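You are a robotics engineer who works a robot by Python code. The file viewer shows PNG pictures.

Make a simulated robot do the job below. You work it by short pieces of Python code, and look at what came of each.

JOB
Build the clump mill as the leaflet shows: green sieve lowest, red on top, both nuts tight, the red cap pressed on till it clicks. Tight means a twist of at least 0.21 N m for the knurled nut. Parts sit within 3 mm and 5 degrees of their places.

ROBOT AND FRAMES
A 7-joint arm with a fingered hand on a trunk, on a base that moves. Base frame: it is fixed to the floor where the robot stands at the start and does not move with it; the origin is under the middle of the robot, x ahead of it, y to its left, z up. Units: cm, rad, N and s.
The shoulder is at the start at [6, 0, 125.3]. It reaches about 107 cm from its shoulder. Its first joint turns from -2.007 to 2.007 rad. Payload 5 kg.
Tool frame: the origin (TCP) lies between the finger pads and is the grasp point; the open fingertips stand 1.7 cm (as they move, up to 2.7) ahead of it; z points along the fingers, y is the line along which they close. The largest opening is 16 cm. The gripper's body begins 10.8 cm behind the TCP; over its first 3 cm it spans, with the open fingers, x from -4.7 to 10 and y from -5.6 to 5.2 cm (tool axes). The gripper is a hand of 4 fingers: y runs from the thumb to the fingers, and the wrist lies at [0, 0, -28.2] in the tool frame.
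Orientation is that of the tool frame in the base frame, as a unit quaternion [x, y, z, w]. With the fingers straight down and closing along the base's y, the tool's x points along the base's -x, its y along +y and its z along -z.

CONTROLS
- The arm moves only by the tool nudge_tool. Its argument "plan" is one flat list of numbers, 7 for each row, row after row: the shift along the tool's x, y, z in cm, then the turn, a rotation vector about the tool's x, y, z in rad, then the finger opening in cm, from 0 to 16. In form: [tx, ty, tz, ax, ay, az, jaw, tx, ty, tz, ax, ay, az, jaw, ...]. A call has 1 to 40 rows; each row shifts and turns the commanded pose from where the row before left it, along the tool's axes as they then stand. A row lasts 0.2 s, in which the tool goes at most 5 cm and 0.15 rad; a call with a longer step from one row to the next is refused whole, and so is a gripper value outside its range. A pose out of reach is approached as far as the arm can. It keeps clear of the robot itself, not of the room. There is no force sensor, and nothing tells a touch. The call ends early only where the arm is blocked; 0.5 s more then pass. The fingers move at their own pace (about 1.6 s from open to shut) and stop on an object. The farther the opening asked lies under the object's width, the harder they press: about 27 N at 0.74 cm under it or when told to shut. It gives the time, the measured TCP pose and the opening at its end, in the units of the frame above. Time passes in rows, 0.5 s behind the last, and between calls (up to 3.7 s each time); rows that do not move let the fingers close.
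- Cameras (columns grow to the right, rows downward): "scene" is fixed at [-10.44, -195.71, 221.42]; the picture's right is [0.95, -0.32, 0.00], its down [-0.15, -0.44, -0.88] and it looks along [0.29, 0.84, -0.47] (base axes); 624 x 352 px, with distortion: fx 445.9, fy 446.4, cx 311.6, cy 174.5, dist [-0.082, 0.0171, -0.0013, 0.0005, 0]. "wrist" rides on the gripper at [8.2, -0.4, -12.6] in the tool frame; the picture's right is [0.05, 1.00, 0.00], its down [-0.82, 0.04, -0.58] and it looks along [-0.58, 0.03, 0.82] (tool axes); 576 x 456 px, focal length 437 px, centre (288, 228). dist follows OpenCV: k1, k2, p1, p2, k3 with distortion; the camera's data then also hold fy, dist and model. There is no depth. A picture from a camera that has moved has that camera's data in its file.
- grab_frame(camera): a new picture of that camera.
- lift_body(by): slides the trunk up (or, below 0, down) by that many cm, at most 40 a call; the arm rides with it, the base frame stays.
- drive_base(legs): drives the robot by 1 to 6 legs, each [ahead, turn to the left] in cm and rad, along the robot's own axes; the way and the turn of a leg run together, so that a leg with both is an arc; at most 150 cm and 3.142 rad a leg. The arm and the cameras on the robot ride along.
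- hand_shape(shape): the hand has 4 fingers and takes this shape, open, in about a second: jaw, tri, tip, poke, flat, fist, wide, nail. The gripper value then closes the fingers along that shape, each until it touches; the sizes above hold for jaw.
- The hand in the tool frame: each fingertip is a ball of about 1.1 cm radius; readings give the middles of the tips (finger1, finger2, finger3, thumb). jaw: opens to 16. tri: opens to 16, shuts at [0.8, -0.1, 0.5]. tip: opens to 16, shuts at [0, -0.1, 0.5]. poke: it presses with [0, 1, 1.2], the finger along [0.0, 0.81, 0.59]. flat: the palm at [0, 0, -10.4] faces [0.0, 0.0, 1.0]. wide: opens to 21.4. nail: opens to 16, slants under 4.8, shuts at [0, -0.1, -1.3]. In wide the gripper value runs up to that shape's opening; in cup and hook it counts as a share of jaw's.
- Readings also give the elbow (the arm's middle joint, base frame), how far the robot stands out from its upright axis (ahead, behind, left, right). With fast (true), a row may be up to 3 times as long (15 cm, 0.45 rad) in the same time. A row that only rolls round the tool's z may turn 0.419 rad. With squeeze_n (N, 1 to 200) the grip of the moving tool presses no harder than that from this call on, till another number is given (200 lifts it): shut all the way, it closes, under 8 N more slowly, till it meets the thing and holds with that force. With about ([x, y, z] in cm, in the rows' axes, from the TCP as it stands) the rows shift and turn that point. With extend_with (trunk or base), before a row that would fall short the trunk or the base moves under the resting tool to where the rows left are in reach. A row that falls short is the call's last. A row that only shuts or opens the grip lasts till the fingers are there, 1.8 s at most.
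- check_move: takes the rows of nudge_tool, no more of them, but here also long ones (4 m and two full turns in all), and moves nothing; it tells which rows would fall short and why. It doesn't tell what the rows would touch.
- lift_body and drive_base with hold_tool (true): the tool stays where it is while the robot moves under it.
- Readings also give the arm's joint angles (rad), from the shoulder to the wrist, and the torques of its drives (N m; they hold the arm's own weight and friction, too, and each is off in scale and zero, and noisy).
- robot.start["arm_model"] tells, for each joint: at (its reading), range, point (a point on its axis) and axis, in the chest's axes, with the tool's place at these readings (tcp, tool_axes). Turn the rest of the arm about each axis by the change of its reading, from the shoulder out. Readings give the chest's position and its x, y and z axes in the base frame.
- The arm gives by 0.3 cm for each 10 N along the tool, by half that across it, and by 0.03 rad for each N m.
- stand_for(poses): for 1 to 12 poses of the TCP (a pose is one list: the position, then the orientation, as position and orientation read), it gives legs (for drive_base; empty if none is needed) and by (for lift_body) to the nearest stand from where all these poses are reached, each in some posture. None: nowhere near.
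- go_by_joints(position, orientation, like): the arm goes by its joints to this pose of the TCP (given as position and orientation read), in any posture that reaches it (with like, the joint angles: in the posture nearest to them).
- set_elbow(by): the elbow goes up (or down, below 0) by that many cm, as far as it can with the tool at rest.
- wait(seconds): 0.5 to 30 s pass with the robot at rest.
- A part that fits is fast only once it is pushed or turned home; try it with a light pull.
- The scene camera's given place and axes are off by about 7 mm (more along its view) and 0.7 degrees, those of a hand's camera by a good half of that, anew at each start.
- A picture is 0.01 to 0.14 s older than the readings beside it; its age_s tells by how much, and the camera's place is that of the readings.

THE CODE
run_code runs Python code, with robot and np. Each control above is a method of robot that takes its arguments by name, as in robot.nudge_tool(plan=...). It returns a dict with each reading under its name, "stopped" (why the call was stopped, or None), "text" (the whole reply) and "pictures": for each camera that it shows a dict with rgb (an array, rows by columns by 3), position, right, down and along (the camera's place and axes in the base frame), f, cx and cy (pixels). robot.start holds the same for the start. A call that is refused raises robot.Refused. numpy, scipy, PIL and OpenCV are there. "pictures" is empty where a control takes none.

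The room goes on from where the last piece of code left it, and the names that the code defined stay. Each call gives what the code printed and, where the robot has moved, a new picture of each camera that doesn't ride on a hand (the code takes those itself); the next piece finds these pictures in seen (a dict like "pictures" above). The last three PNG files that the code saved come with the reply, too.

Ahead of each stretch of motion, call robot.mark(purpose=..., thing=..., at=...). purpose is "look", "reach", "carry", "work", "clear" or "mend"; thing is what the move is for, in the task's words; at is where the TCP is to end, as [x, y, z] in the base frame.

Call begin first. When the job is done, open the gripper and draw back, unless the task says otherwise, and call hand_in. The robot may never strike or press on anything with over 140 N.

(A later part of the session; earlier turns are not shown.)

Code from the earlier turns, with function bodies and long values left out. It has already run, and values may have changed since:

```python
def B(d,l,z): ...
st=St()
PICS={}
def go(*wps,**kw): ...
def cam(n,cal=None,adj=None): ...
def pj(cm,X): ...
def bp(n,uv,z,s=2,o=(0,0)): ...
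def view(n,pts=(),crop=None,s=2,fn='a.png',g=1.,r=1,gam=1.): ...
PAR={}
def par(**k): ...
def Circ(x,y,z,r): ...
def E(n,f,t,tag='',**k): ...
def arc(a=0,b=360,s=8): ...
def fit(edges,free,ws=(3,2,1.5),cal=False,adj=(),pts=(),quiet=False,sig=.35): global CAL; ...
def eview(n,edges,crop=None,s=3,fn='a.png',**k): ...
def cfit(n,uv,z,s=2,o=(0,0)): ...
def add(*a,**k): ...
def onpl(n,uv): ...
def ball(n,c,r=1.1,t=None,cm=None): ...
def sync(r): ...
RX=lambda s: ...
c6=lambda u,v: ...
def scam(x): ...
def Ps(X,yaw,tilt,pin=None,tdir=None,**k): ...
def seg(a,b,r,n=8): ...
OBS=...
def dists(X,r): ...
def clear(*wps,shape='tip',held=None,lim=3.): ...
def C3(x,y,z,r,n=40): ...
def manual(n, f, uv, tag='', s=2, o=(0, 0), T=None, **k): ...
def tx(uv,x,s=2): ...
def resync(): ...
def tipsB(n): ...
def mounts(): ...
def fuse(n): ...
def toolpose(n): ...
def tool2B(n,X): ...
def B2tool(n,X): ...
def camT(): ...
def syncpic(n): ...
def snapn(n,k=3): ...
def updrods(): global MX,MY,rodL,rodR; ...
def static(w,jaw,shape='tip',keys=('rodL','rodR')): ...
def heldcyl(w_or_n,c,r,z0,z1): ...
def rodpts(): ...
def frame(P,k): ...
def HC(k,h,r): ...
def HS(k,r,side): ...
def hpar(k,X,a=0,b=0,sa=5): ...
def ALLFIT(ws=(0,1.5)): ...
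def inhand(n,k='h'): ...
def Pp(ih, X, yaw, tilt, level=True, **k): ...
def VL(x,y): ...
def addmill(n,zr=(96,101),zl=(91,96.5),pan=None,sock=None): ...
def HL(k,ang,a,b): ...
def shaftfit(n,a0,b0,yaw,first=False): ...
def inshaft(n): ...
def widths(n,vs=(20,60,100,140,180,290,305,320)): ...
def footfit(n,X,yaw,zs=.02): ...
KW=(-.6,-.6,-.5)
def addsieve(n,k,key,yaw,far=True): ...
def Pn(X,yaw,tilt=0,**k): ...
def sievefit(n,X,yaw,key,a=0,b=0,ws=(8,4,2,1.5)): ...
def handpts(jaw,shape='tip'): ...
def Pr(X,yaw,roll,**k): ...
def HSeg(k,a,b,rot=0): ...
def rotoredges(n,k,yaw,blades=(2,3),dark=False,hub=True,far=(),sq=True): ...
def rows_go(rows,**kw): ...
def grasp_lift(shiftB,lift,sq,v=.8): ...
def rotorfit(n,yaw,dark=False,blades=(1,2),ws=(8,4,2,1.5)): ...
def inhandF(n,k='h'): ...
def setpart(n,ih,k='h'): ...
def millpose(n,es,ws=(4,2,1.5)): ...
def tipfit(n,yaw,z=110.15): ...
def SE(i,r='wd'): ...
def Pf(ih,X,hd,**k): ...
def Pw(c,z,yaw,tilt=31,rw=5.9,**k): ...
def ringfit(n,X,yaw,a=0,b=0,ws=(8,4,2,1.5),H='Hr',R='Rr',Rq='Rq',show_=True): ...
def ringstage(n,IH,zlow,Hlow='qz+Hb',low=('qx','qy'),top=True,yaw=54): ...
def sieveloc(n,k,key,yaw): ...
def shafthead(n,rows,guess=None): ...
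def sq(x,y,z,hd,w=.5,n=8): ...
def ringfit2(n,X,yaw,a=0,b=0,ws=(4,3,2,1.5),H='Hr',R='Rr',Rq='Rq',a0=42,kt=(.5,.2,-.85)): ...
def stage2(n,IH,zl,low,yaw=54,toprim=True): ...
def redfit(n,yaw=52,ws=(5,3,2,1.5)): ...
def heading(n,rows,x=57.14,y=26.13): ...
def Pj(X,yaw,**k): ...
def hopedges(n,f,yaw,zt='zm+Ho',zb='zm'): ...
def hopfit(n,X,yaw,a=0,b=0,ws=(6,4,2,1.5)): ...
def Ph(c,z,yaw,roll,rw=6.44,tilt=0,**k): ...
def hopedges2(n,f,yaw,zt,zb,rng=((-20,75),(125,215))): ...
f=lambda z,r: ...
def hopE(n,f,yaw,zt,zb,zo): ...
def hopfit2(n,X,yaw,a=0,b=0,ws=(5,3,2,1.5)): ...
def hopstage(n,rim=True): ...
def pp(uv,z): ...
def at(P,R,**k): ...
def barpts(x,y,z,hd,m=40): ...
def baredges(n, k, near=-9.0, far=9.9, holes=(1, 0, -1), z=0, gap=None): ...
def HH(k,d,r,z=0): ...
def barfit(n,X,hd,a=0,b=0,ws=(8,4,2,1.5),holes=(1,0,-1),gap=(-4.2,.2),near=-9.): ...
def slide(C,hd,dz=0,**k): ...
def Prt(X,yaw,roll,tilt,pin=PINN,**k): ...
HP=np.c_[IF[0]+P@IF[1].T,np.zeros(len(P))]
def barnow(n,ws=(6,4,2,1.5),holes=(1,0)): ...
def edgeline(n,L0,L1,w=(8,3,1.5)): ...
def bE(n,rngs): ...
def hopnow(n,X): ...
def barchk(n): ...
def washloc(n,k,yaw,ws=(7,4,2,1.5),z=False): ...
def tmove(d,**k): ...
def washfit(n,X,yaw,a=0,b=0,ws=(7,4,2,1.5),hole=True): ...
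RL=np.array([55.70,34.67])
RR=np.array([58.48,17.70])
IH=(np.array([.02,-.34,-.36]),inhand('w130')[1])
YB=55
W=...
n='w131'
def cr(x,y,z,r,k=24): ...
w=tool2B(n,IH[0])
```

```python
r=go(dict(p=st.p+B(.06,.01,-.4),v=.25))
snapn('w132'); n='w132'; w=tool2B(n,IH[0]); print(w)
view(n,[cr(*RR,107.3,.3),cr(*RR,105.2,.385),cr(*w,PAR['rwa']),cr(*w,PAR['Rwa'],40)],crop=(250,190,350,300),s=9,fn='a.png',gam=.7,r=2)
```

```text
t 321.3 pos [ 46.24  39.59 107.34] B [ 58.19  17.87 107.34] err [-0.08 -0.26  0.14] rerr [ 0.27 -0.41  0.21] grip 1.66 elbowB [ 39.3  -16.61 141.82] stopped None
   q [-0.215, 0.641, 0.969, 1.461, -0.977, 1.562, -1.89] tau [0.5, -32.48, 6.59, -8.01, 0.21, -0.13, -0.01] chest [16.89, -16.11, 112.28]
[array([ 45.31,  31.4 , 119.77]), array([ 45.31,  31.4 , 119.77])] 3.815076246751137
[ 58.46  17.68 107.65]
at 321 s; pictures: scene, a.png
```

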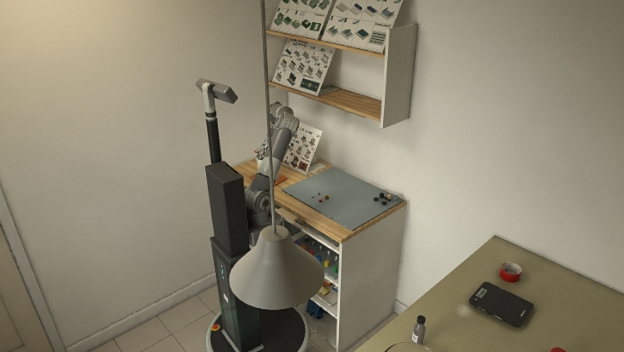

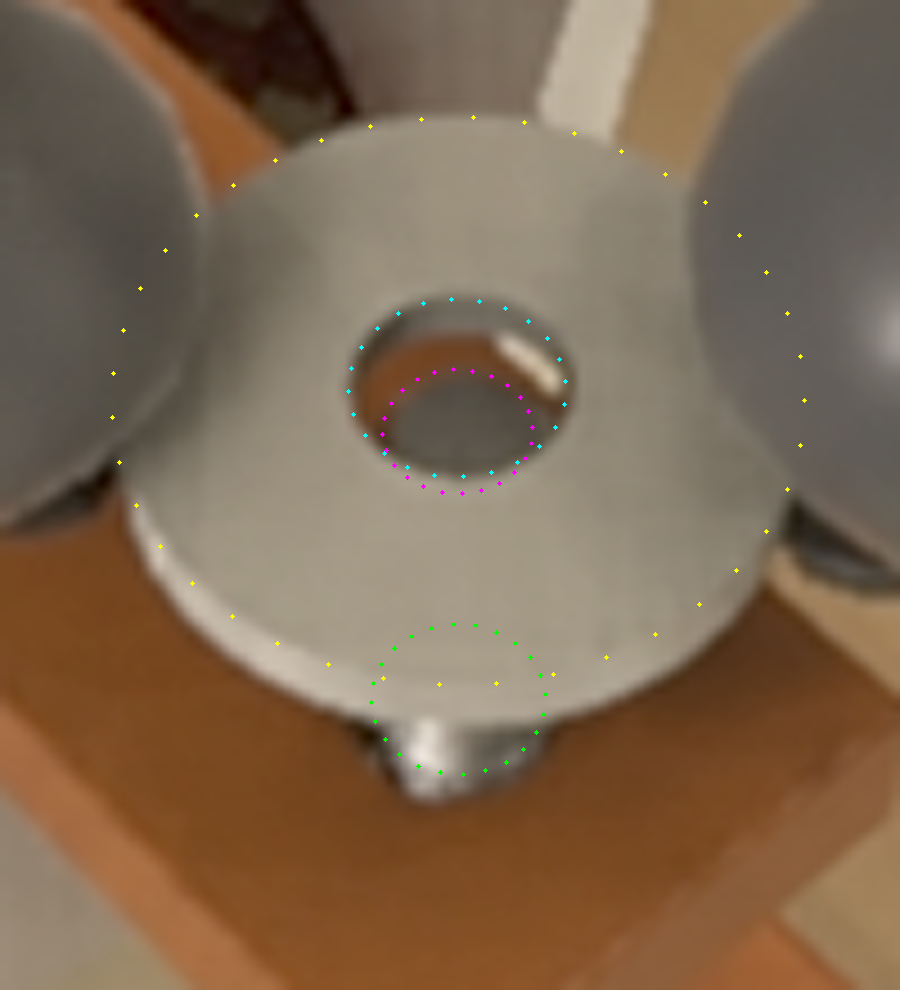

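```python
r=go(dict(p=st.p+B(.0,.0,-.9),v=.22))
snapn('w133'); n='w133'; w=tool2B(n,IH[0]); print(w)
view(n,[cr(*RR,107.3,.3),cr(*RR,105.2,.385),cr(*w,PAR['rwa']),cr(*w,PAR['Rwa'],40)],crop=(250,190,350,300),s=9,fn='a.png',gam=.7,r=2)
```

```text
t 322.7 pos [ 46.26  39.84 106.33] B [ 58.31  18.09 106.33] err [-0.06 -0.01  0.03] rerr [ 0.27 -0.41  0.21] grip 1.66 elbowB [ 39.83 -16.25 141.87] stopped None
   q [-0.216, 0.651, 0.965, 1.471, -0.977, 1.541, -1.874] tau [-0.3, -31.98, 6.62, -8.49, 0.12, -0.11, 0.02] chest [16.88, -16.12, 112.28]
[array([ 45.41,  31.49, 118.8 ]), array([ 45.41,  31.49, 118.8 ])] 0.8013662991390513
[ 58.57  17.81 106.65]
at 323 s; pictures: scene, a.png
```

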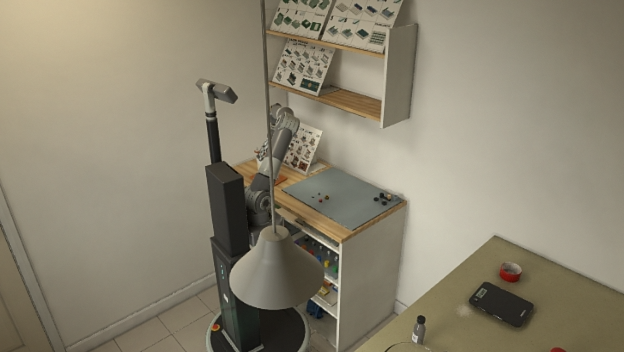

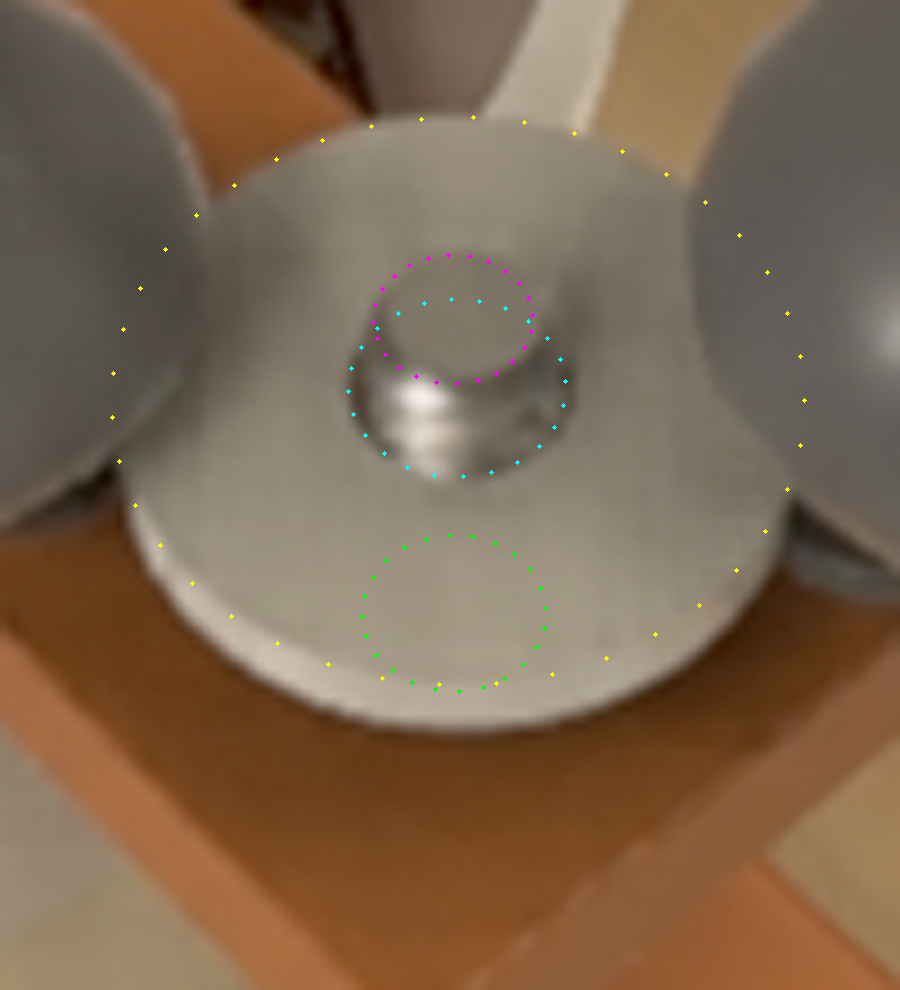

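```python
r=go(dict(p=st.p+B(-.05,-.07,-.95),v=.35))
robot.mark(purpose="clear",thing="second washer",at=[float(x) for x in st.p+B(0,0,6)])
r=rows_go([[0,0,0,0,0,0,3.3]])
snapn('w134'); n='w134'; print(tool2B(n,IH[0]),r['fingertips'])
view(n,[],crop=(170,110,410,330),s=4,fn='a.png',gam=.7,r=2)
print(OBS)
```

```text
t 323.6 pos [ 46.27  39.71 105.35] B [ 58.27  17.97 105.35] err [-0.03 -0.06  0.  ] rerr [ 0.27 -0.41  0.21] grip 1.66 elbowB [ 40.01 -16.57 141.35] stopped None
   q [-0.213, 0.658, 0.962, 1.491, -0.974, 1.515, -1.859] tau [0.65, -32.97, 7.49, -7.71, 0.26, -0.04, -0.03] chest [16.9, -16.1, 112.28]
t 325.1 pos [ 46.27  39.71 105.4 ] B [ 58.27  17.97 105.4 ] err [-0.03 -0.06  0.05] rerr [ 0.27 -0.41  0.21] grip 3.21 elbowB [ 40.01 -16.57 141.35] stopped None
   q [-0.213, 0.658, 0.962, 1.491, -0.974, 1.515, -1.859] tau [0.08, -32.68, 6.89, -8.02, 0.23, -0.04, -0.03] chest [16.89, -16.11, 112.28]
[array([ 45.35,  31.34, 117.81]), array([ 45.35,  31.34, 117.81])] 5.849363172108512
[ 58.48  17.7  105.69] [[3.06, 12.4, -1.34], [-0.01, 2.65, -1.08], [-3.0, 12.4, -1.37], [0.01, -3.0, -1.34]]
{'rodR': ('v', np.float64(58.48066757018826), np.float64(17.692513240050936), 107, 0.39), 'rodL': ('v', np.float64(55.701732379163715), np.float64(34.670625747198955), 107, 0.39), 'knob': ('v', 91.4, -42.7, 92.5, 1.1), 'holder': ('v', 94.66214641151684, -44.63468390073104, 91.4, 1.35), 'shaft': ('v', 57.11, 26.11, 110.15, 0.55), 'pan': ('v', 57.17, 26.14, 104.2, 7.07), 'rotor': ('v', 57.15, 26.13, 102.5, 1.25), 'cap': ('v', 61.6, -17.06, 90.6, 0.97), 'spacer': ('v', 66.62, -17.0, 90.42, 1.21), 'wa1': ('v', 61.59, -10.55, 90.15, 0.6), 'wa2': ('v', 66.58, -10.49, 90.15, 1.37)}
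at 325 s; pictures: scene, a.png
```

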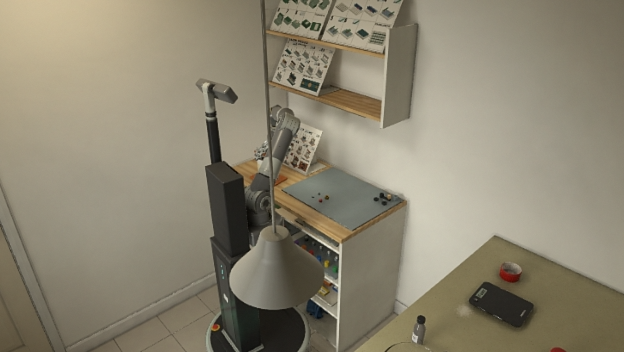

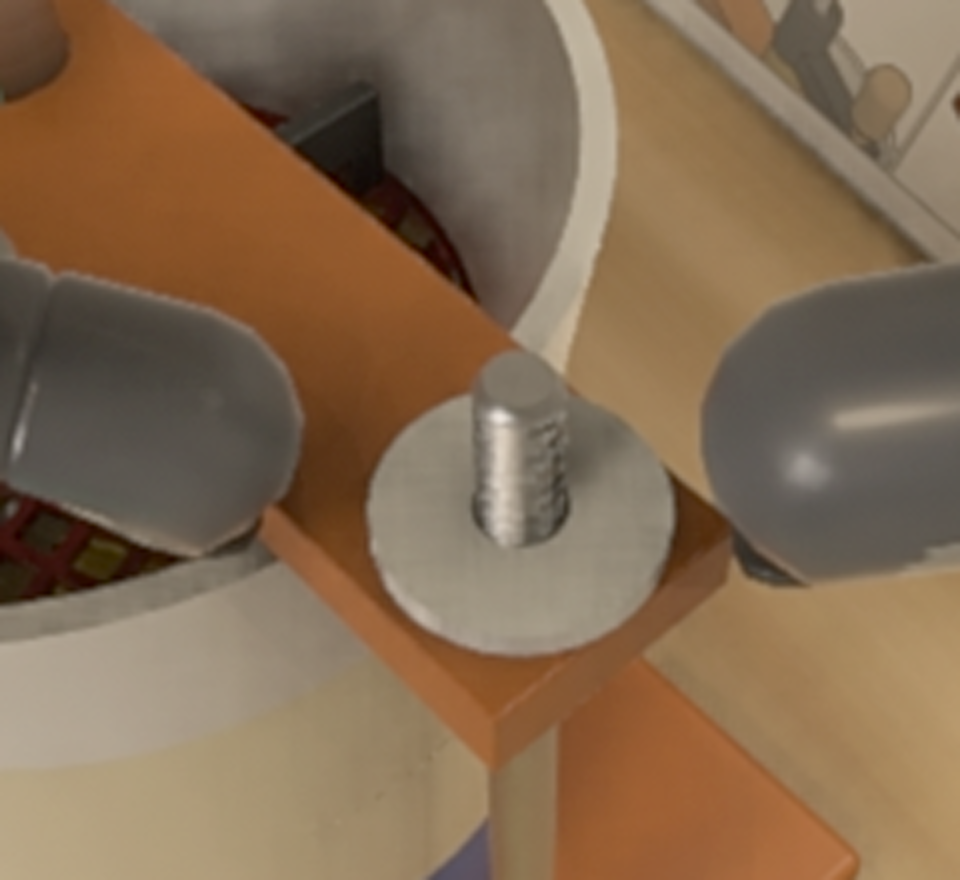

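```python
n='w134'
par(wx=(58.48,.3),wy=(17.7,.3),wz=(105.5,.5))
es=[E(n,Circ('wx','wy','wz','Rwa'),arc(55-100,55+100,10),'t',key=KW),E(n,Circ('wx','wy','wz-Hwa','Rwa'),arc(55+125,55+235,10),'b',key=KW)]
fit(es,'wx wy wz',ws=(7,4,2,1.5))
best=[]
for k in PICS:
    try:
        cm=cam(k); X=np.array([[86.1,-40.6,89.6]]); uv=pj(cm,X)[0]; d=np.linalg.norm(X[0]-cm[0])
        if 20<uv[0]<556 and 20<uv[1]<436 and (X[0]-cm[0])@cm[1][:,2]>0: best.append((round(d,1),k,uv.round()))
    except Exception as e: pass
print(sorted(best,key=lambda x:x[0])[:8])
k=sorted(best,key=lambda x:x[0])[0]; u,v=k[2].astype(int)
view(k[1],[],crop=(max(u-110,0),max(v-90,0),min(u+110,576),min(v+90,456)),s=5,fn='a.png',gam=.6)
```

```text
wx=58.433(0.01) wy=17.669(0.02) wz=105.554(0.03)
w134/t:13/21,0.07 w134/b:12/12,0.06
[(np.float64(22.7), 'w38', array([299.,  70.])), (np.float64(24.4), 'w39', array([295., 120.])), (np.float64(24.7), 'w37', array([297., 123.])), (np.float64(59.5), 'w1', array([494., 168.])), (np.float64(72.5), 'w0', array([176.,  77.])), (np.float64(257.1), 's1', array([225., 202.])), (np.float64(257.1), 's2', array([225., 202.]))]
at 325 s; pictures: a.png
```

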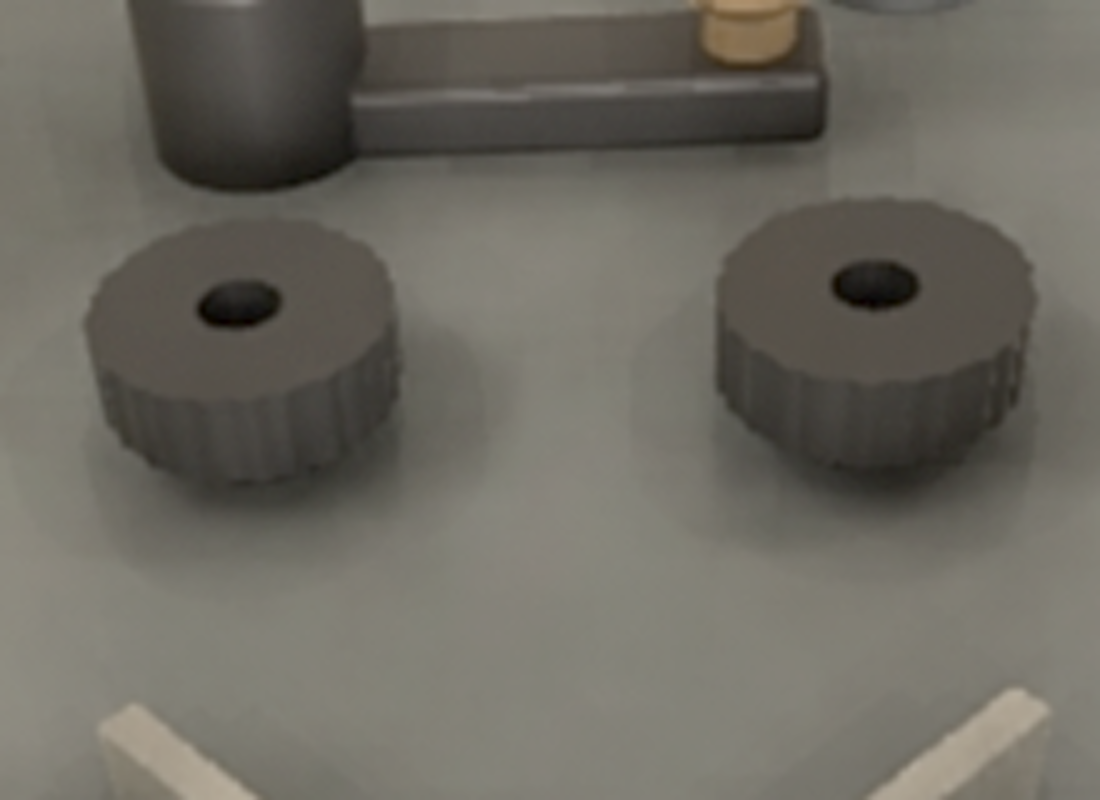

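```python
OBS['wa2']=('v',66.58,-10.49,90.15,.6)
OBS['hub']=('v',91.23,-37.2,91.1,1.28); OBS['nutA']=('v',86.1,-37.65,90.5,1.46); OBS['nutB']=('v',86.18,-43.71,90.5,1.46)
OBS['rodR']=('v',58.46,17.68,107.3,.39); OBS['rodL']=('v',55.70,34.67,107.3,.39)
PINJ=np.array([0,-.1,.5])
W=[dict(p=st.p+B(0,0,3.2),v=2),Ps([64,0,108],48,0,pin=PINJ)]
clear(*W,shape='nail')
robot.mark(purpose="clear",thing="second washer",at=[float(x) for x in W[-1]['p']])
r=go(*W)
robot.mark(purpose="reach",thing="first knurled nut",at=[float(x) for x in B(86.1,-37.65,91)])
r=robot.hand_shape(shape='jaw'); st.jaw=16; st.r=r
YN=35
W=[Ps([71,-18,100],42,0,pin=PINJ,jaw=8),Ps([82,-35,97],YN,0,pin=PINJ,jaw=4.2),Ps([85.8,-37.65,94.5],YN,0,pin=PINJ,jaw=4.2,v=2.5)]
clear(*W,shape='jaw')
```

```text
7 rows, reach 63.8 {'rodR': (1.3, 0)} every row is in reach

t 327.0 pos [ 58.55  25.51 108.44] B [ 63.87   0.05 108.44] err [-0.05 -0.04 -0.06] rerr [0.44 0.17 0.2 ] grip 3.25 elbowB [ 34.76 -25.54 145.64] stopped None
   q [0.22, 0.483, 1.004, 1.646, -0.846, 1.477, -2.084] tau [0.45, -25.3, 5.29, -8.6, 0.13, 0.02, 0.03] chest [16.87, -16.09, 112.33]
13 rows, reach 73.3 {'knob': (2.7, 12), 'shelf': (2.2, 6)} every row is in reach
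at 328 s; pictures: scene
```

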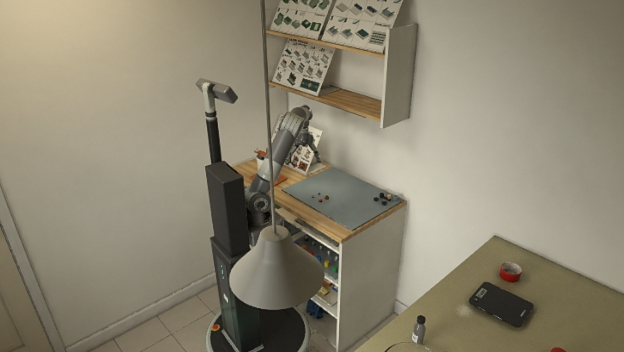

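```python
W=[Ps([71,-18,98],42,0,pin=PINJ,jaw=8),Ps([82,-35,95.5],YN,0,pin=PINJ,jaw=4.2),Ps([85.6,-37.65,94.2],YN,0,pin=PINJ,jaw=4.2,v=2.5)]
clear(*W,shape='jaw')
r=go(*W); print(r['fingertips'])
snapn('w135'); n='w135'
view(n,[cr(86.1,-37.65,90.1,1.46),cr(86.18,-43.71,90.1,1.46)],s=2,fn='a.png',gam=.6)
```

```text
13 rows, reach 73.1 {'knob': (2.7, 12), 'nutA': (2.8, 12)} every row is in reach

t 331.0 pos [93.46 -0.21 94.7 ] B [ 85.62 -37.46  94.7 ] err [0.03 0.13 0.  ] rerr [0.26 0.01 0.42] grip 4.14 elbowB [ 46.68 -36.76 129.49] stopped None
   q [0.389, 1.033, 0.656, 0.941, -1.03, 1.573, -2.621] tau [0.59, -45.86, 6.12, -7.48, 0.12, -0.02, -0.05] chest [16.86, -16.13, 112.25]
[[2.98, 3.29, 0.74], [-0.06, 3.19, 0.66], [-3.03, 3.16, 0.54], [-0.03, -3.18, 0.43]]
[array([ 89.72,  -7.64, 107.21]), array([ 89.72,  -7.64, 107.21])] 1.8770724191845354
at 331 s; pictures: scene, a.png
```

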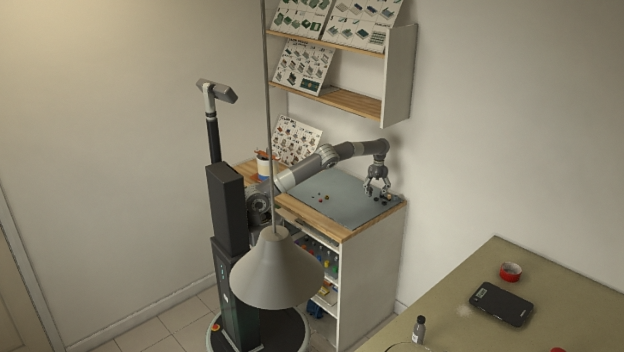

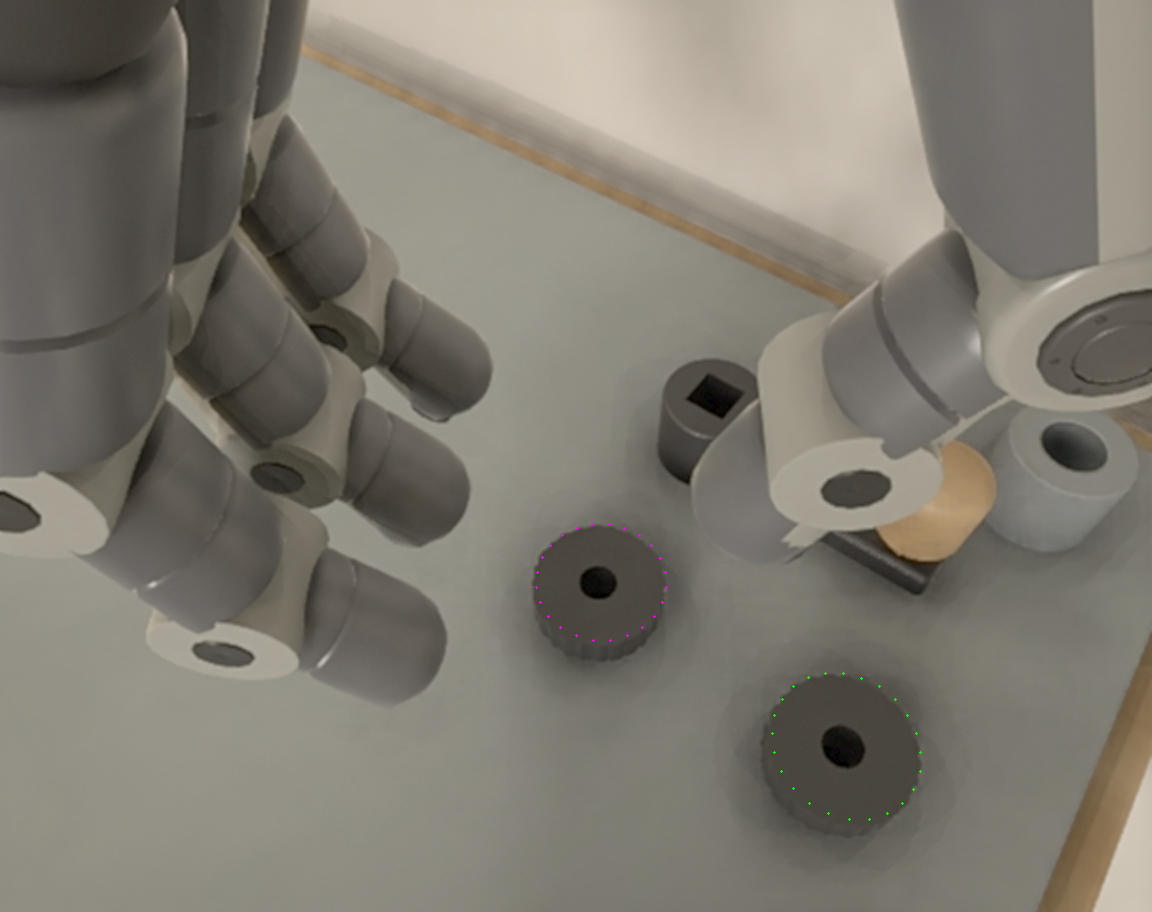

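```python
par(n1x=(86.1,1),n1y=(-37.65,1),n2x=(86.18,1),n2y=(-43.71,1),zn=(90.1,1),Rn=(1.46,.2),rn=(.4,.1),Hn=(1.05,.5))
es=[]
for n,y in (('w38',0),('w39',0),('w135',35)):
    for k in ('n1','n2'):
        es+=[E(n,Circ(k+'x',k+'y','zn','Rn'),arc(y-80,y+80,8),'t'),E(n,Circ(k+'x',k+'y','zn','rn'),arc(0,340,20),'h'),E(n,Circ(k+'x',k+'y','zn-Hn','Rn'),arc(y+130,y+230,8),'b')]
fit(es,'n1x n1y n2x n2y zn Rn rn Hn',ws=(4,3,2,1.5))
eview('w135',es,crop=(250,240,480,430),s=5,fn='a.png',gam=.6)
eview('w38',es,crop=(190,0,410,120),s=5,fn='b.png',gam=.6)
```

```text
n1x=85.914(0.00) n1y=-37.705(0.00) n2x=85.986(0.00) n2y=-43.696(0.00) zn=90.303(0.00) Rn=1.469(0.00) rn=0.402(0.00) Hn=0.917(0.01)
w38/t:21/21,0.48 w38/h:18/18,0.92 w38/b:9/13,0.51 w38/t:21/21,0.28 w38/h:18/18,0.35 w38/b:11/13,0.48 w39/t:21/21,0.95 w39/h:18/18,0.89 w39/b:13/13,0.55 w39/t:19/21,0.90 w39/h:18/18,0.83 w39/b:11/13,0.55 w135/t:21/21,0.26 w135/h:18/18,0.09 w135/b:13/13,0.21 w135/t:20/21,0.34 w135/h:18/18,0.19 w135/b:13/13,0.47
at 331 s; pictures: a.png, b.png
```

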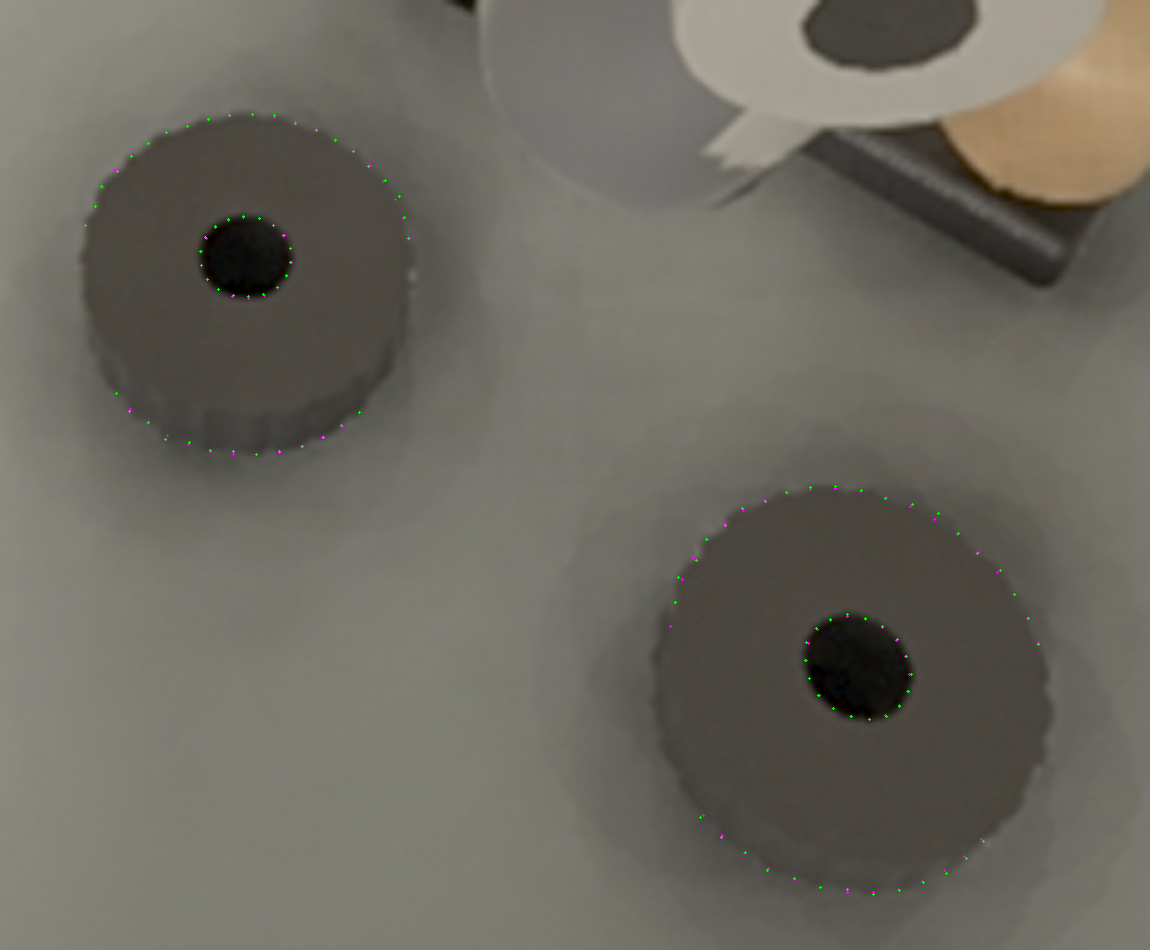

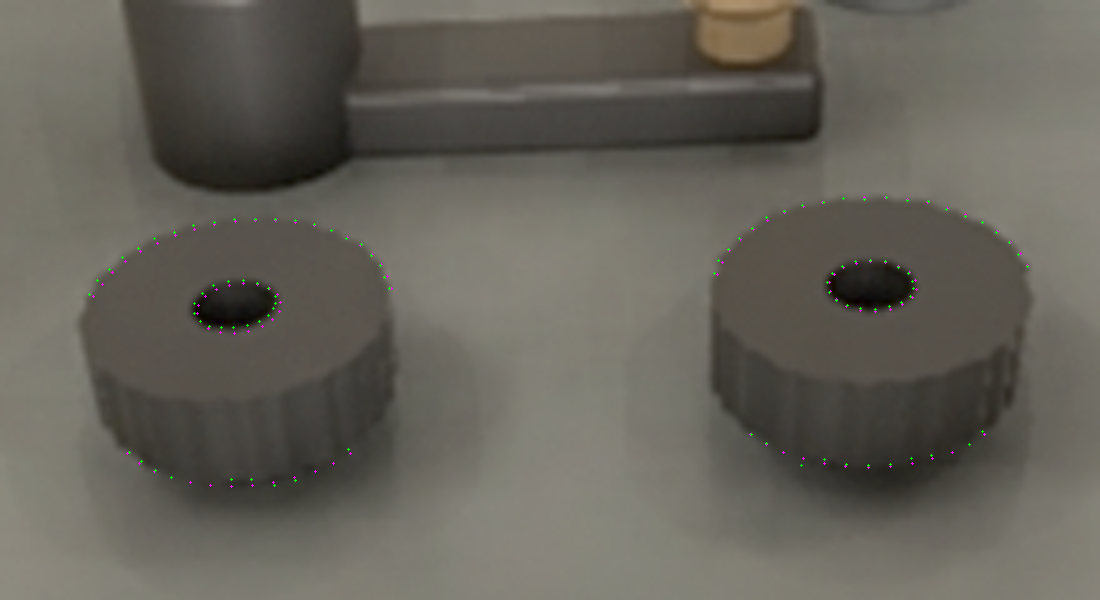

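```python
n='w135'
tips=PICS[n]['tips']
def ball(c,r,n):
    cm=cam(n); C=B2tool(n,cm[0]); d=np.array(c)-C; L=np.linalg.norm(d); d/=L; a=np.cross(d,[0,1,0]); a/=np.linalg.norm(a); b=np.cross(d,a)
    return tool2B(n,np.array([np.array(c)-d*r*r/L+r*np.sqrt(1-(r/L)**2)*(a*np.cos(t)+b*np.sin(t)) for t in np.linspace(0,6.28,40)]))
view(n,[np.concatenate([ball(t,1.1,n) for t in tips]),ball(tips[3],1.3,n)],crop=(150,150,260,360),s=5,fn='a.png',gam=.6)
view(n,[np.concatenate([ball(t,1.1,n) for t in tips]),ball(tips[3],1.3,n)],crop=(330,180,440,300),s=8,fn='b.png',gam=.6)
print(toolpose(n))
```

```text
(array([ 85.62, -37.51,  94.68]), array([[-0.81, -0.58,  0.  ],
       [-0.58,  0.81,  0.  ],
       [-0.  ,  0.  , -1.  ]]))
at 331 s; pictures: a.png, b.png
```

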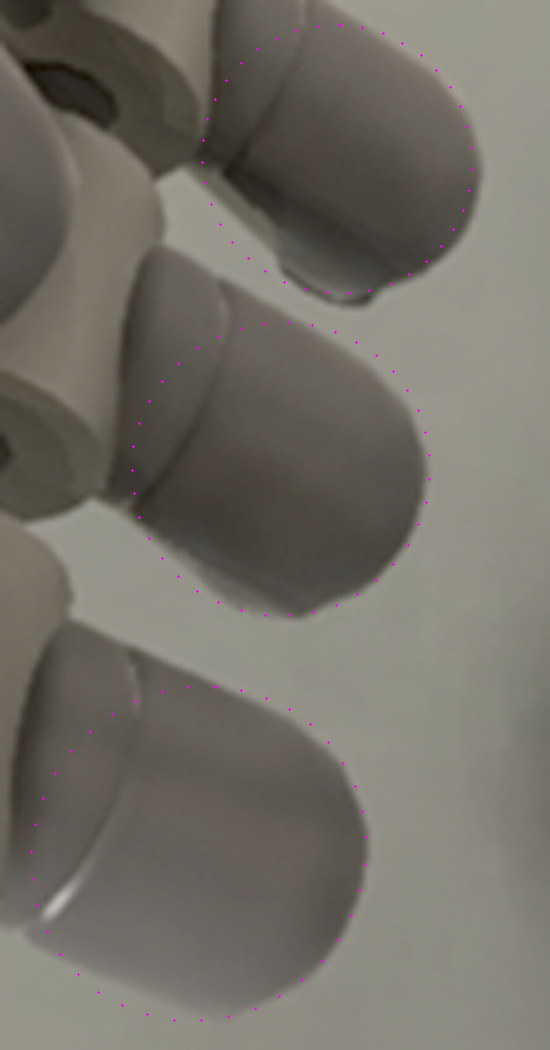

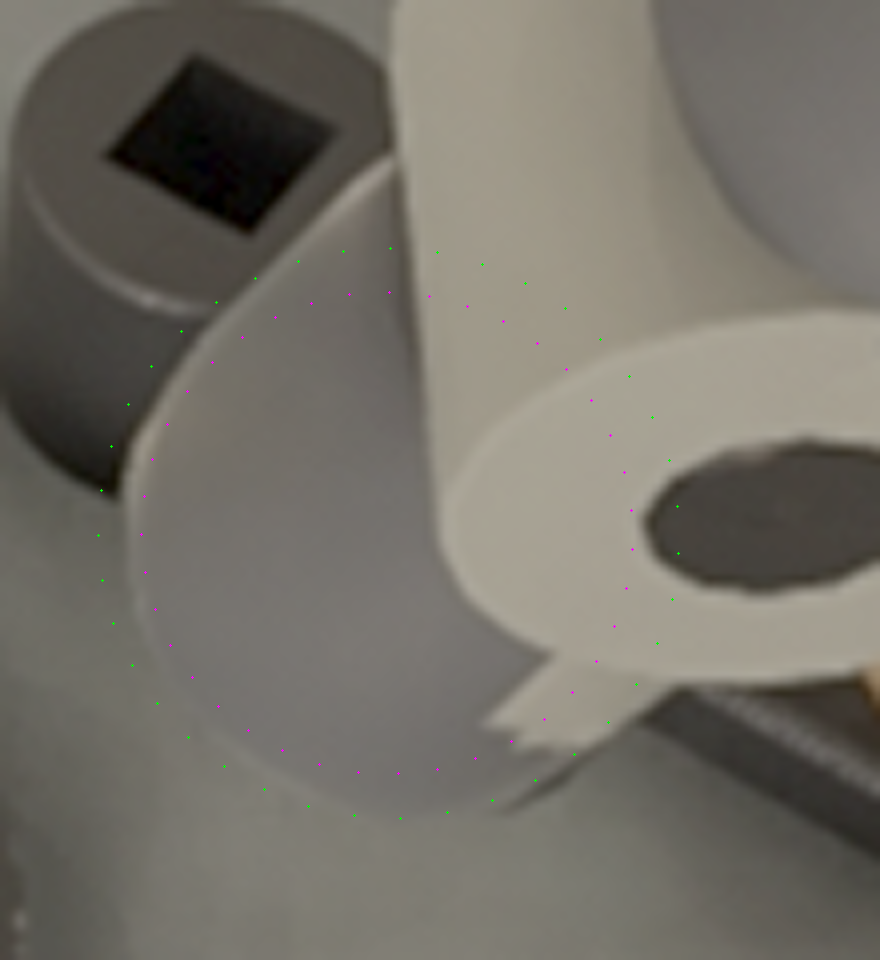

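```python
for x in (-3.0,-2.7,-2.5): print('far finger nail',x,tx(np.array([[222.6,210.2],[207,204]]),x,1).round(2).tolist())
for x in (0.3,0.5,0.7): print('thumb nail',x,tx(np.array([[392.3,281.0]]),x,1))
print(tips)
n='w134'; print(PICS[n]['tips'])
# nail tips in nail shape
for x in (0,.3,.5): print('nail shape',x,tx(np.array([[170+270/4,110+528/4],[170+200/4,110+555/4],[170+745/4,110+572/4],[170+790/4,110+585/4]]),x,1).round(2).tolist())
view('w135',[],crop=(185,180,245,225),s=14,fn='a.png',gam=.6)
view('w134',[],crop=(190,205,400,275),s=5,fn='b.png',gam=.6)
```

```text
far finger nail -3.0 [[-3.0, 3.18, 2.44], [-3.0, 3.82, 2.02]]
far finger nail -2.7 [[-2.7, 3.09, 2.05], [-2.7, 3.71, 1.64]]
far finger nail -2.5 [[-2.5, 3.03, 1.78], [-2.5, 3.64, 1.38]]
thumb nail 0.3 [[ 0.3  -4.06  2.43]]
thumb nail 0.5 [[ 0.5  -3.97  2.07]]
thumb nail 0.7 [[ 0.7  -3.89  1.7 ]]
[[ 2.98  3.29  0.74]
 [-0.06  3.19  0.66]
 [-3.03  3.16  0.54]
 [-0.03 -3.18  0.43]]
[[ 3.06 12.4  -1.34]
 [-0.01  2.65 -1.08]
 [-3.   12.4  -1.37]
 [ 0.01 -3.   -1.34]]
nail shape 0 [[0.0, 1.97, 0.41], [-0.0, 2.69, 0.92], [0.0, -2.46, 0.91], [0.0, -2.91, 1.11]]
nail shape 0.3 [[0.3, 1.89, -0.04], [0.3, 2.59, 0.44], [0.3, -2.39, 0.43], [0.3, -2.82, 0.63]]
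nail shape 0.5 [[0.5, 1.84, -0.35], [0.5, 2.52, 0.13], [0.5, -2.34, 0.11], [0.5, -2.77, 0.31]]
at 331 s; pictures: a.png, b.png
```

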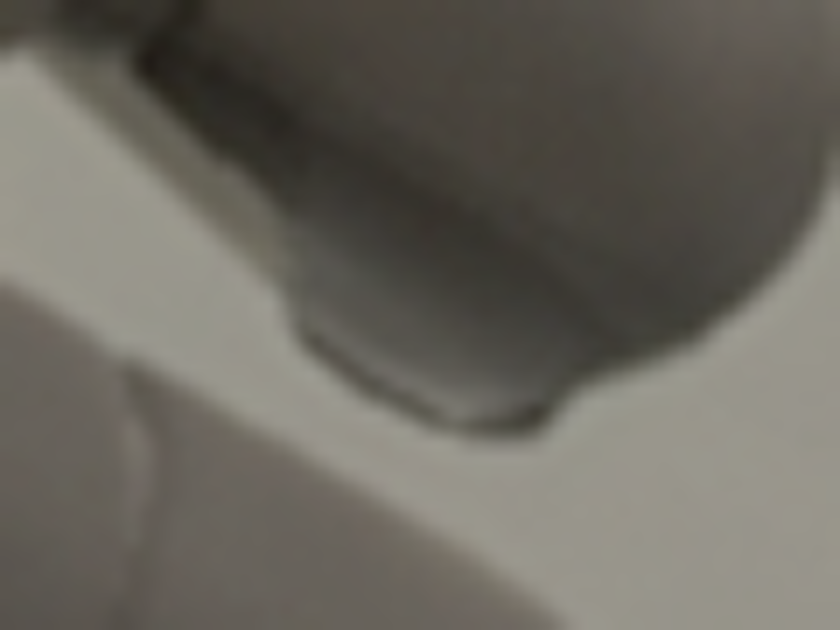

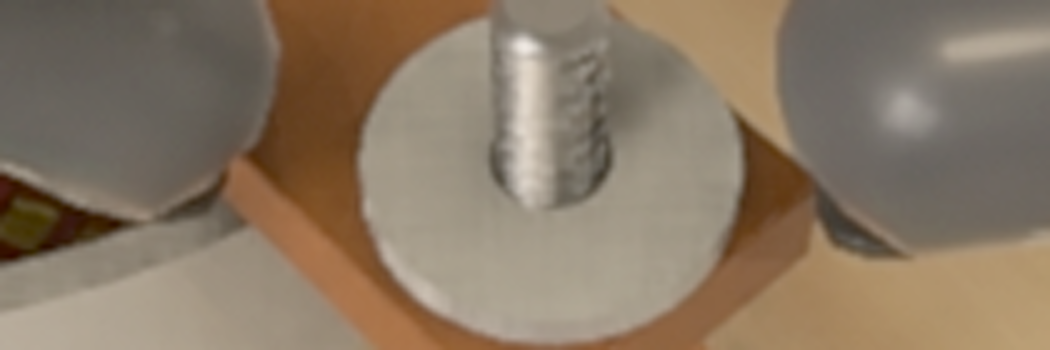

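```python
PINJ=np.array([0,-.03,.5])
OBS['nutA']=('v',85.91,-37.7,90.3,1.47); OBS['nutB']=('v',85.99,-43.7,90.3,1.47)
W=[Ps([85.9,-37.75,92.6],YN,0,pin=PINJ,v=1.2),Ps([85.9,-37.75,90.75],YN,0,pin=PINJ,v=.7,jaw=3.9)]
clear(*W,shape='jaw')
r=go(*W); print(r['fingertips'])
snapn('w136'); n='w136'
es+= [E(n,Circ('n1x','n1y','zn','Rn'),arc(35-50,35+50,8),'t'),E(n,Circ('n1x','n1y','zn','rn'),arc(0,340,20),'h'),E(n,Circ('n1x','n1y','zn-Hn','Rn'),arc(35+130,35+230,8),'b')]
fit([e for e in es if e['n'] in('w135','w136')],'n1x n1y n2x n2y zn Rn rn Hn',ws=(5,3,2,1.5))
print(B2tool(n,[PAR['n1x'],PAR['n1y'],PAR['zn']]))
eview(n,es,crop=(170,150,410,350),s=4,fn='a.png',gam=.6)
```

```text
5 rows, reach 73.2 {'knob': (0.9, 4), 'hub': (2.1, 4), 'nutA': (0.5, 4), 'nutB': (1.1, 4), 'mat': (1.0, 4)} every row is in reach

t 332.4 pos [93.92 -0.28 91.18] B [ 86.02 -37.71  91.18] err [ 0.12  0.07 -0.07] rerr [ 0.21 -0.14  0.32] grip 3.88 elbowB [ 47.58 -37.33 127.77] stopped None
   q [0.386, 1.079, 0.648, 0.946, -1.025, 1.508, -2.59] tau [0.46, -47.65, 6.18, -7.7, 0.21, -0.11, 0.01] chest [16.9, -16.13, 112.25]
[[3.03, 3.01, 0.61], [0.02, 3.07, 0.57], [-3.06, 2.98, 0.61], [-0.03, -3.18, 0.43]]
[array([ 90.05,  -7.73, 103.75]), array([ 90.05,  -7.73, 103.75])] 8.707043940870696
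n1x=86.149(0.02) n1y=-37.506(0.02) n2x=86.243(0.02) n2y=-43.721(0.00) zn=89.707(0.04) Rn=1.523(0.00) rn=0.420(0.00) Hn=0.969(0.02)
w135/t:21/21,0.26 w135/h:18/18,0.26 w135/b:13/13,0.34 w135/t:20/21,0.30 w135/h:18/18,0.06 w135/b:13/13,0.42 w136/t:13/13,0.36 w136/h:18/18,0.38 w136/b:13/13,0.25
[-0.28  0.09  1.49]
at 332 s; pictures: scene, a.png
```

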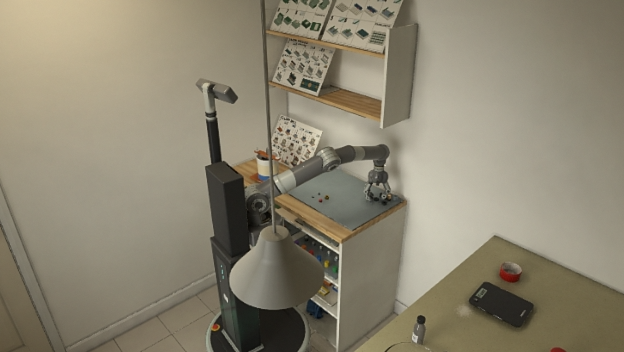

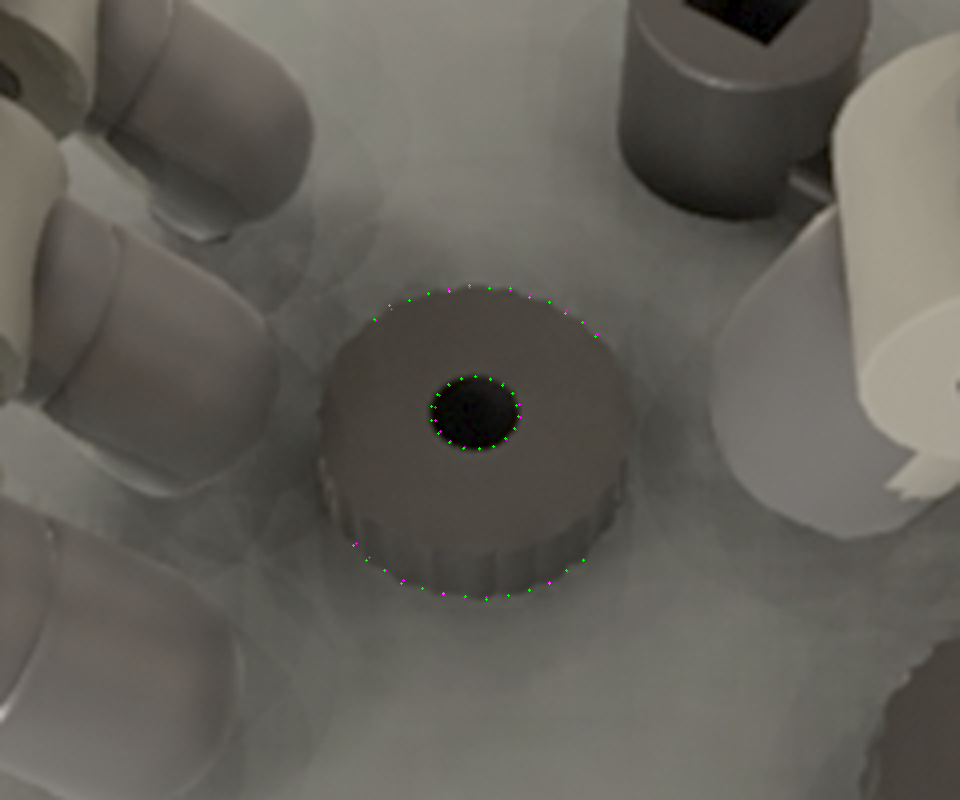

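```python
r=go(tmove([-.05,.11,.42],v=.25)); print(r['fingertips'])
snapn('w137'); n='w137'
view(n,[],crop=(170,150,410,350),s=4,fn='a.png',gam=.6)
```

```text
t 333.1 pos [93.96 -0.19 90.72] B [ 86.09 -37.64  90.72] err [ 0.23  0.06 -0.11] rerr [ 0.21 -0.14  0.32] grip 3.88 elbowB [ 47.32 -37.21 127.58] stopped None
   q [0.384, 1.082, 0.648, 0.951, -1.025, 1.499, -2.581] tau [0.1, -47.79, 5.9, -7.68, 0.16, -0.09, 0.0] chest [16.91, -16.13, 112.25]
[[3.03, 3.01, 0.61], [0.02, 3.07, 0.57], [-3.06, 2.98, 0.61], [-0.03, -3.18, 0.43]]
[array([ 90.09,  -7.52, 103.41]), array([ 90.09,  -7.52, 103.41])] 3.91138726445744
at 333 s; pictures: scene, a.png
```

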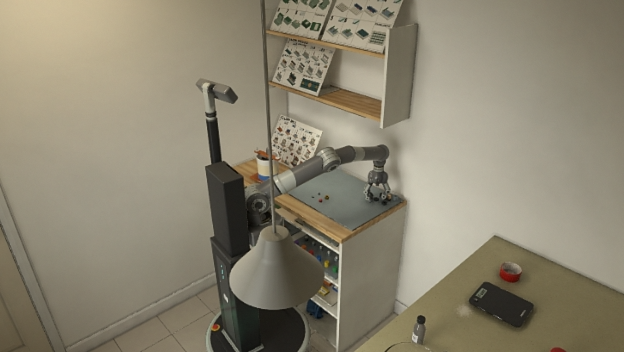

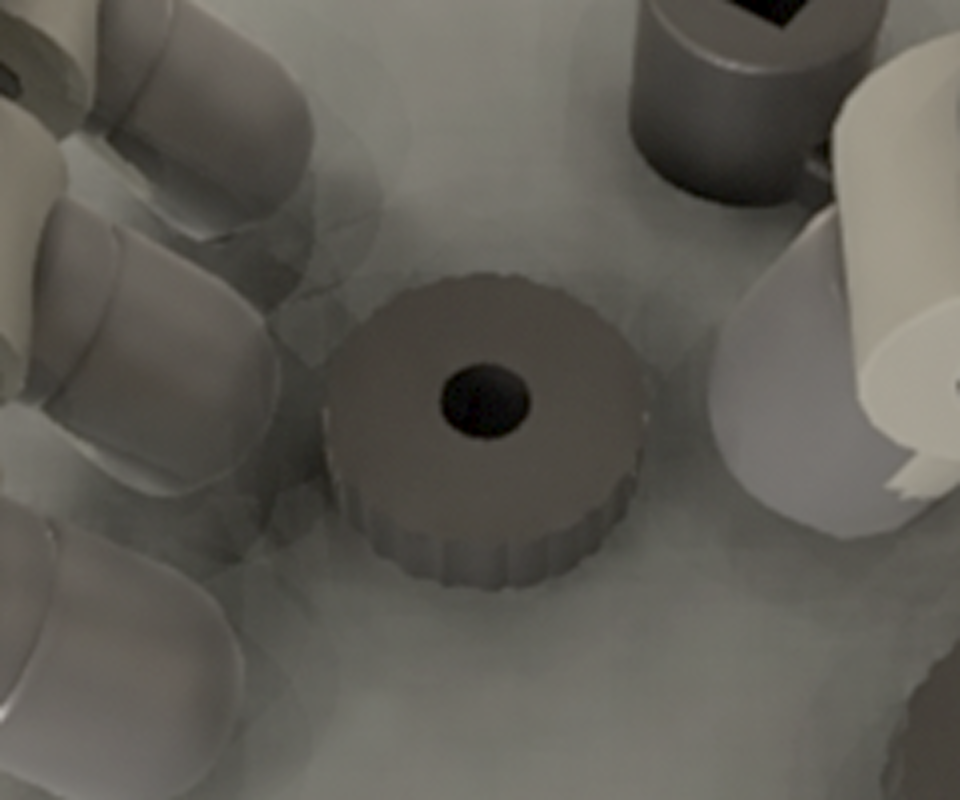

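```python
def nutfit(n,X,yaw,R=1.5,tilt=False,ws=(6,3,2,1.5),quiet=False,bot=True,a=45):
    fr=hpar('h',X,0,0,sa=8); par(Rn=(R,.001),rn=(.41*R/1.5,.03),Hn=(.95*R/1.5,.1))
    es=[E(n,HC('h',0,'Rn'),arc(yaw-a,yaw+a,5),'t'),E(n,HC('h',0,'rn'),arc(0,340,20),'h')]+([E(n,HC('h','-Hn','Rn'),arc(yaw+125,yaw+235,5),'b'),E(n,HS('h','Rn',1),np.linspace(-.5,-.1,5),'l'),E(n,HS('h','Rn',-1),np.linspace(-.5,-.1,5),'r')] if bot else [])
    fit(es,(fr if tilt else 'hx hy hz')+' rn Hn',ws=ws,quiet=quiet); print('in hand',inhand(n)); return es
for R in (1.47,1.5):
    e2=nutfit('w137',tool2B('w137',[0,0,.7]),35,R)
eview('w137',e2,crop=(230,200,350,310),s=8,fn='a.png',gam=.6)
print(toolpose('w137')[0],toolpose('w136')[0],toolpose('w135')[0])
for n,z in(('w135',4.6),('w136',1.1)): nutfit(n,[85.97,-37.66,90.1],35,1.5)
```

```text
hx=85.889(0.02) hy=-37.763(0.02) hz=90.294(0.04) rn=0.406(0.00) Hn=0.899(0.02)
w137/t:19/19,0.24 w137/h:18/18,0.18 w137/b:23/23,0.33 w137/l:5/5,0.95 w137/r:2/5,1.05
in hand (array([ 0.22, -0.  ,  0.5 ]), array([-0.,  0., -1.]))
hx=86.028(0.02) hy=-37.654(0.02) hz=90.018(0.04) rn=0.414(0.00) Hn=0.918(0.02)
w137/t:19/19,0.24 w137/h:18/18,0.18 w137/b:23/23,0.33 w137/l:5/5,0.94 w137/r:2/5,1.05
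in hand (array([0.04, 0.  , 0.77]), array([-0.,  0., -1.]))
[ 86.06 -37.64  90.79] [ 85.96 -37.75  91.19] [ 85.62 -37.51  94.68]
hx=86.078(0.02) hy=-37.584(0.02) hz=89.906(0.05) rn=0.410(0.00) Hn=0.930(0.02)
w135/t:19/19,0.23 w135/h:18/18,0.08 w135/b:23/23,0.21 w135/l:5/5,0.08 w135/r:5/5,0.32
in hand (array([-0.31, -0.34,  4.78]), array([-0.,  0., -1.]))
hx=85.937(0.02) hy=-37.635(0.02) hz=90.079(0.04) rn=0.413(0.00) Hn=0.895(0.02)
w136/t:19/19,0.33 w136/h:18/18,0.12 w136/b:23/23,0.36 w136/l:3/5,0.89 w136/r:2/5,0.22
in hand (array([-0.04,  0.11,  1.11]), array([-0.,  0., -1.]))
at 333 s; pictures: a.png
```

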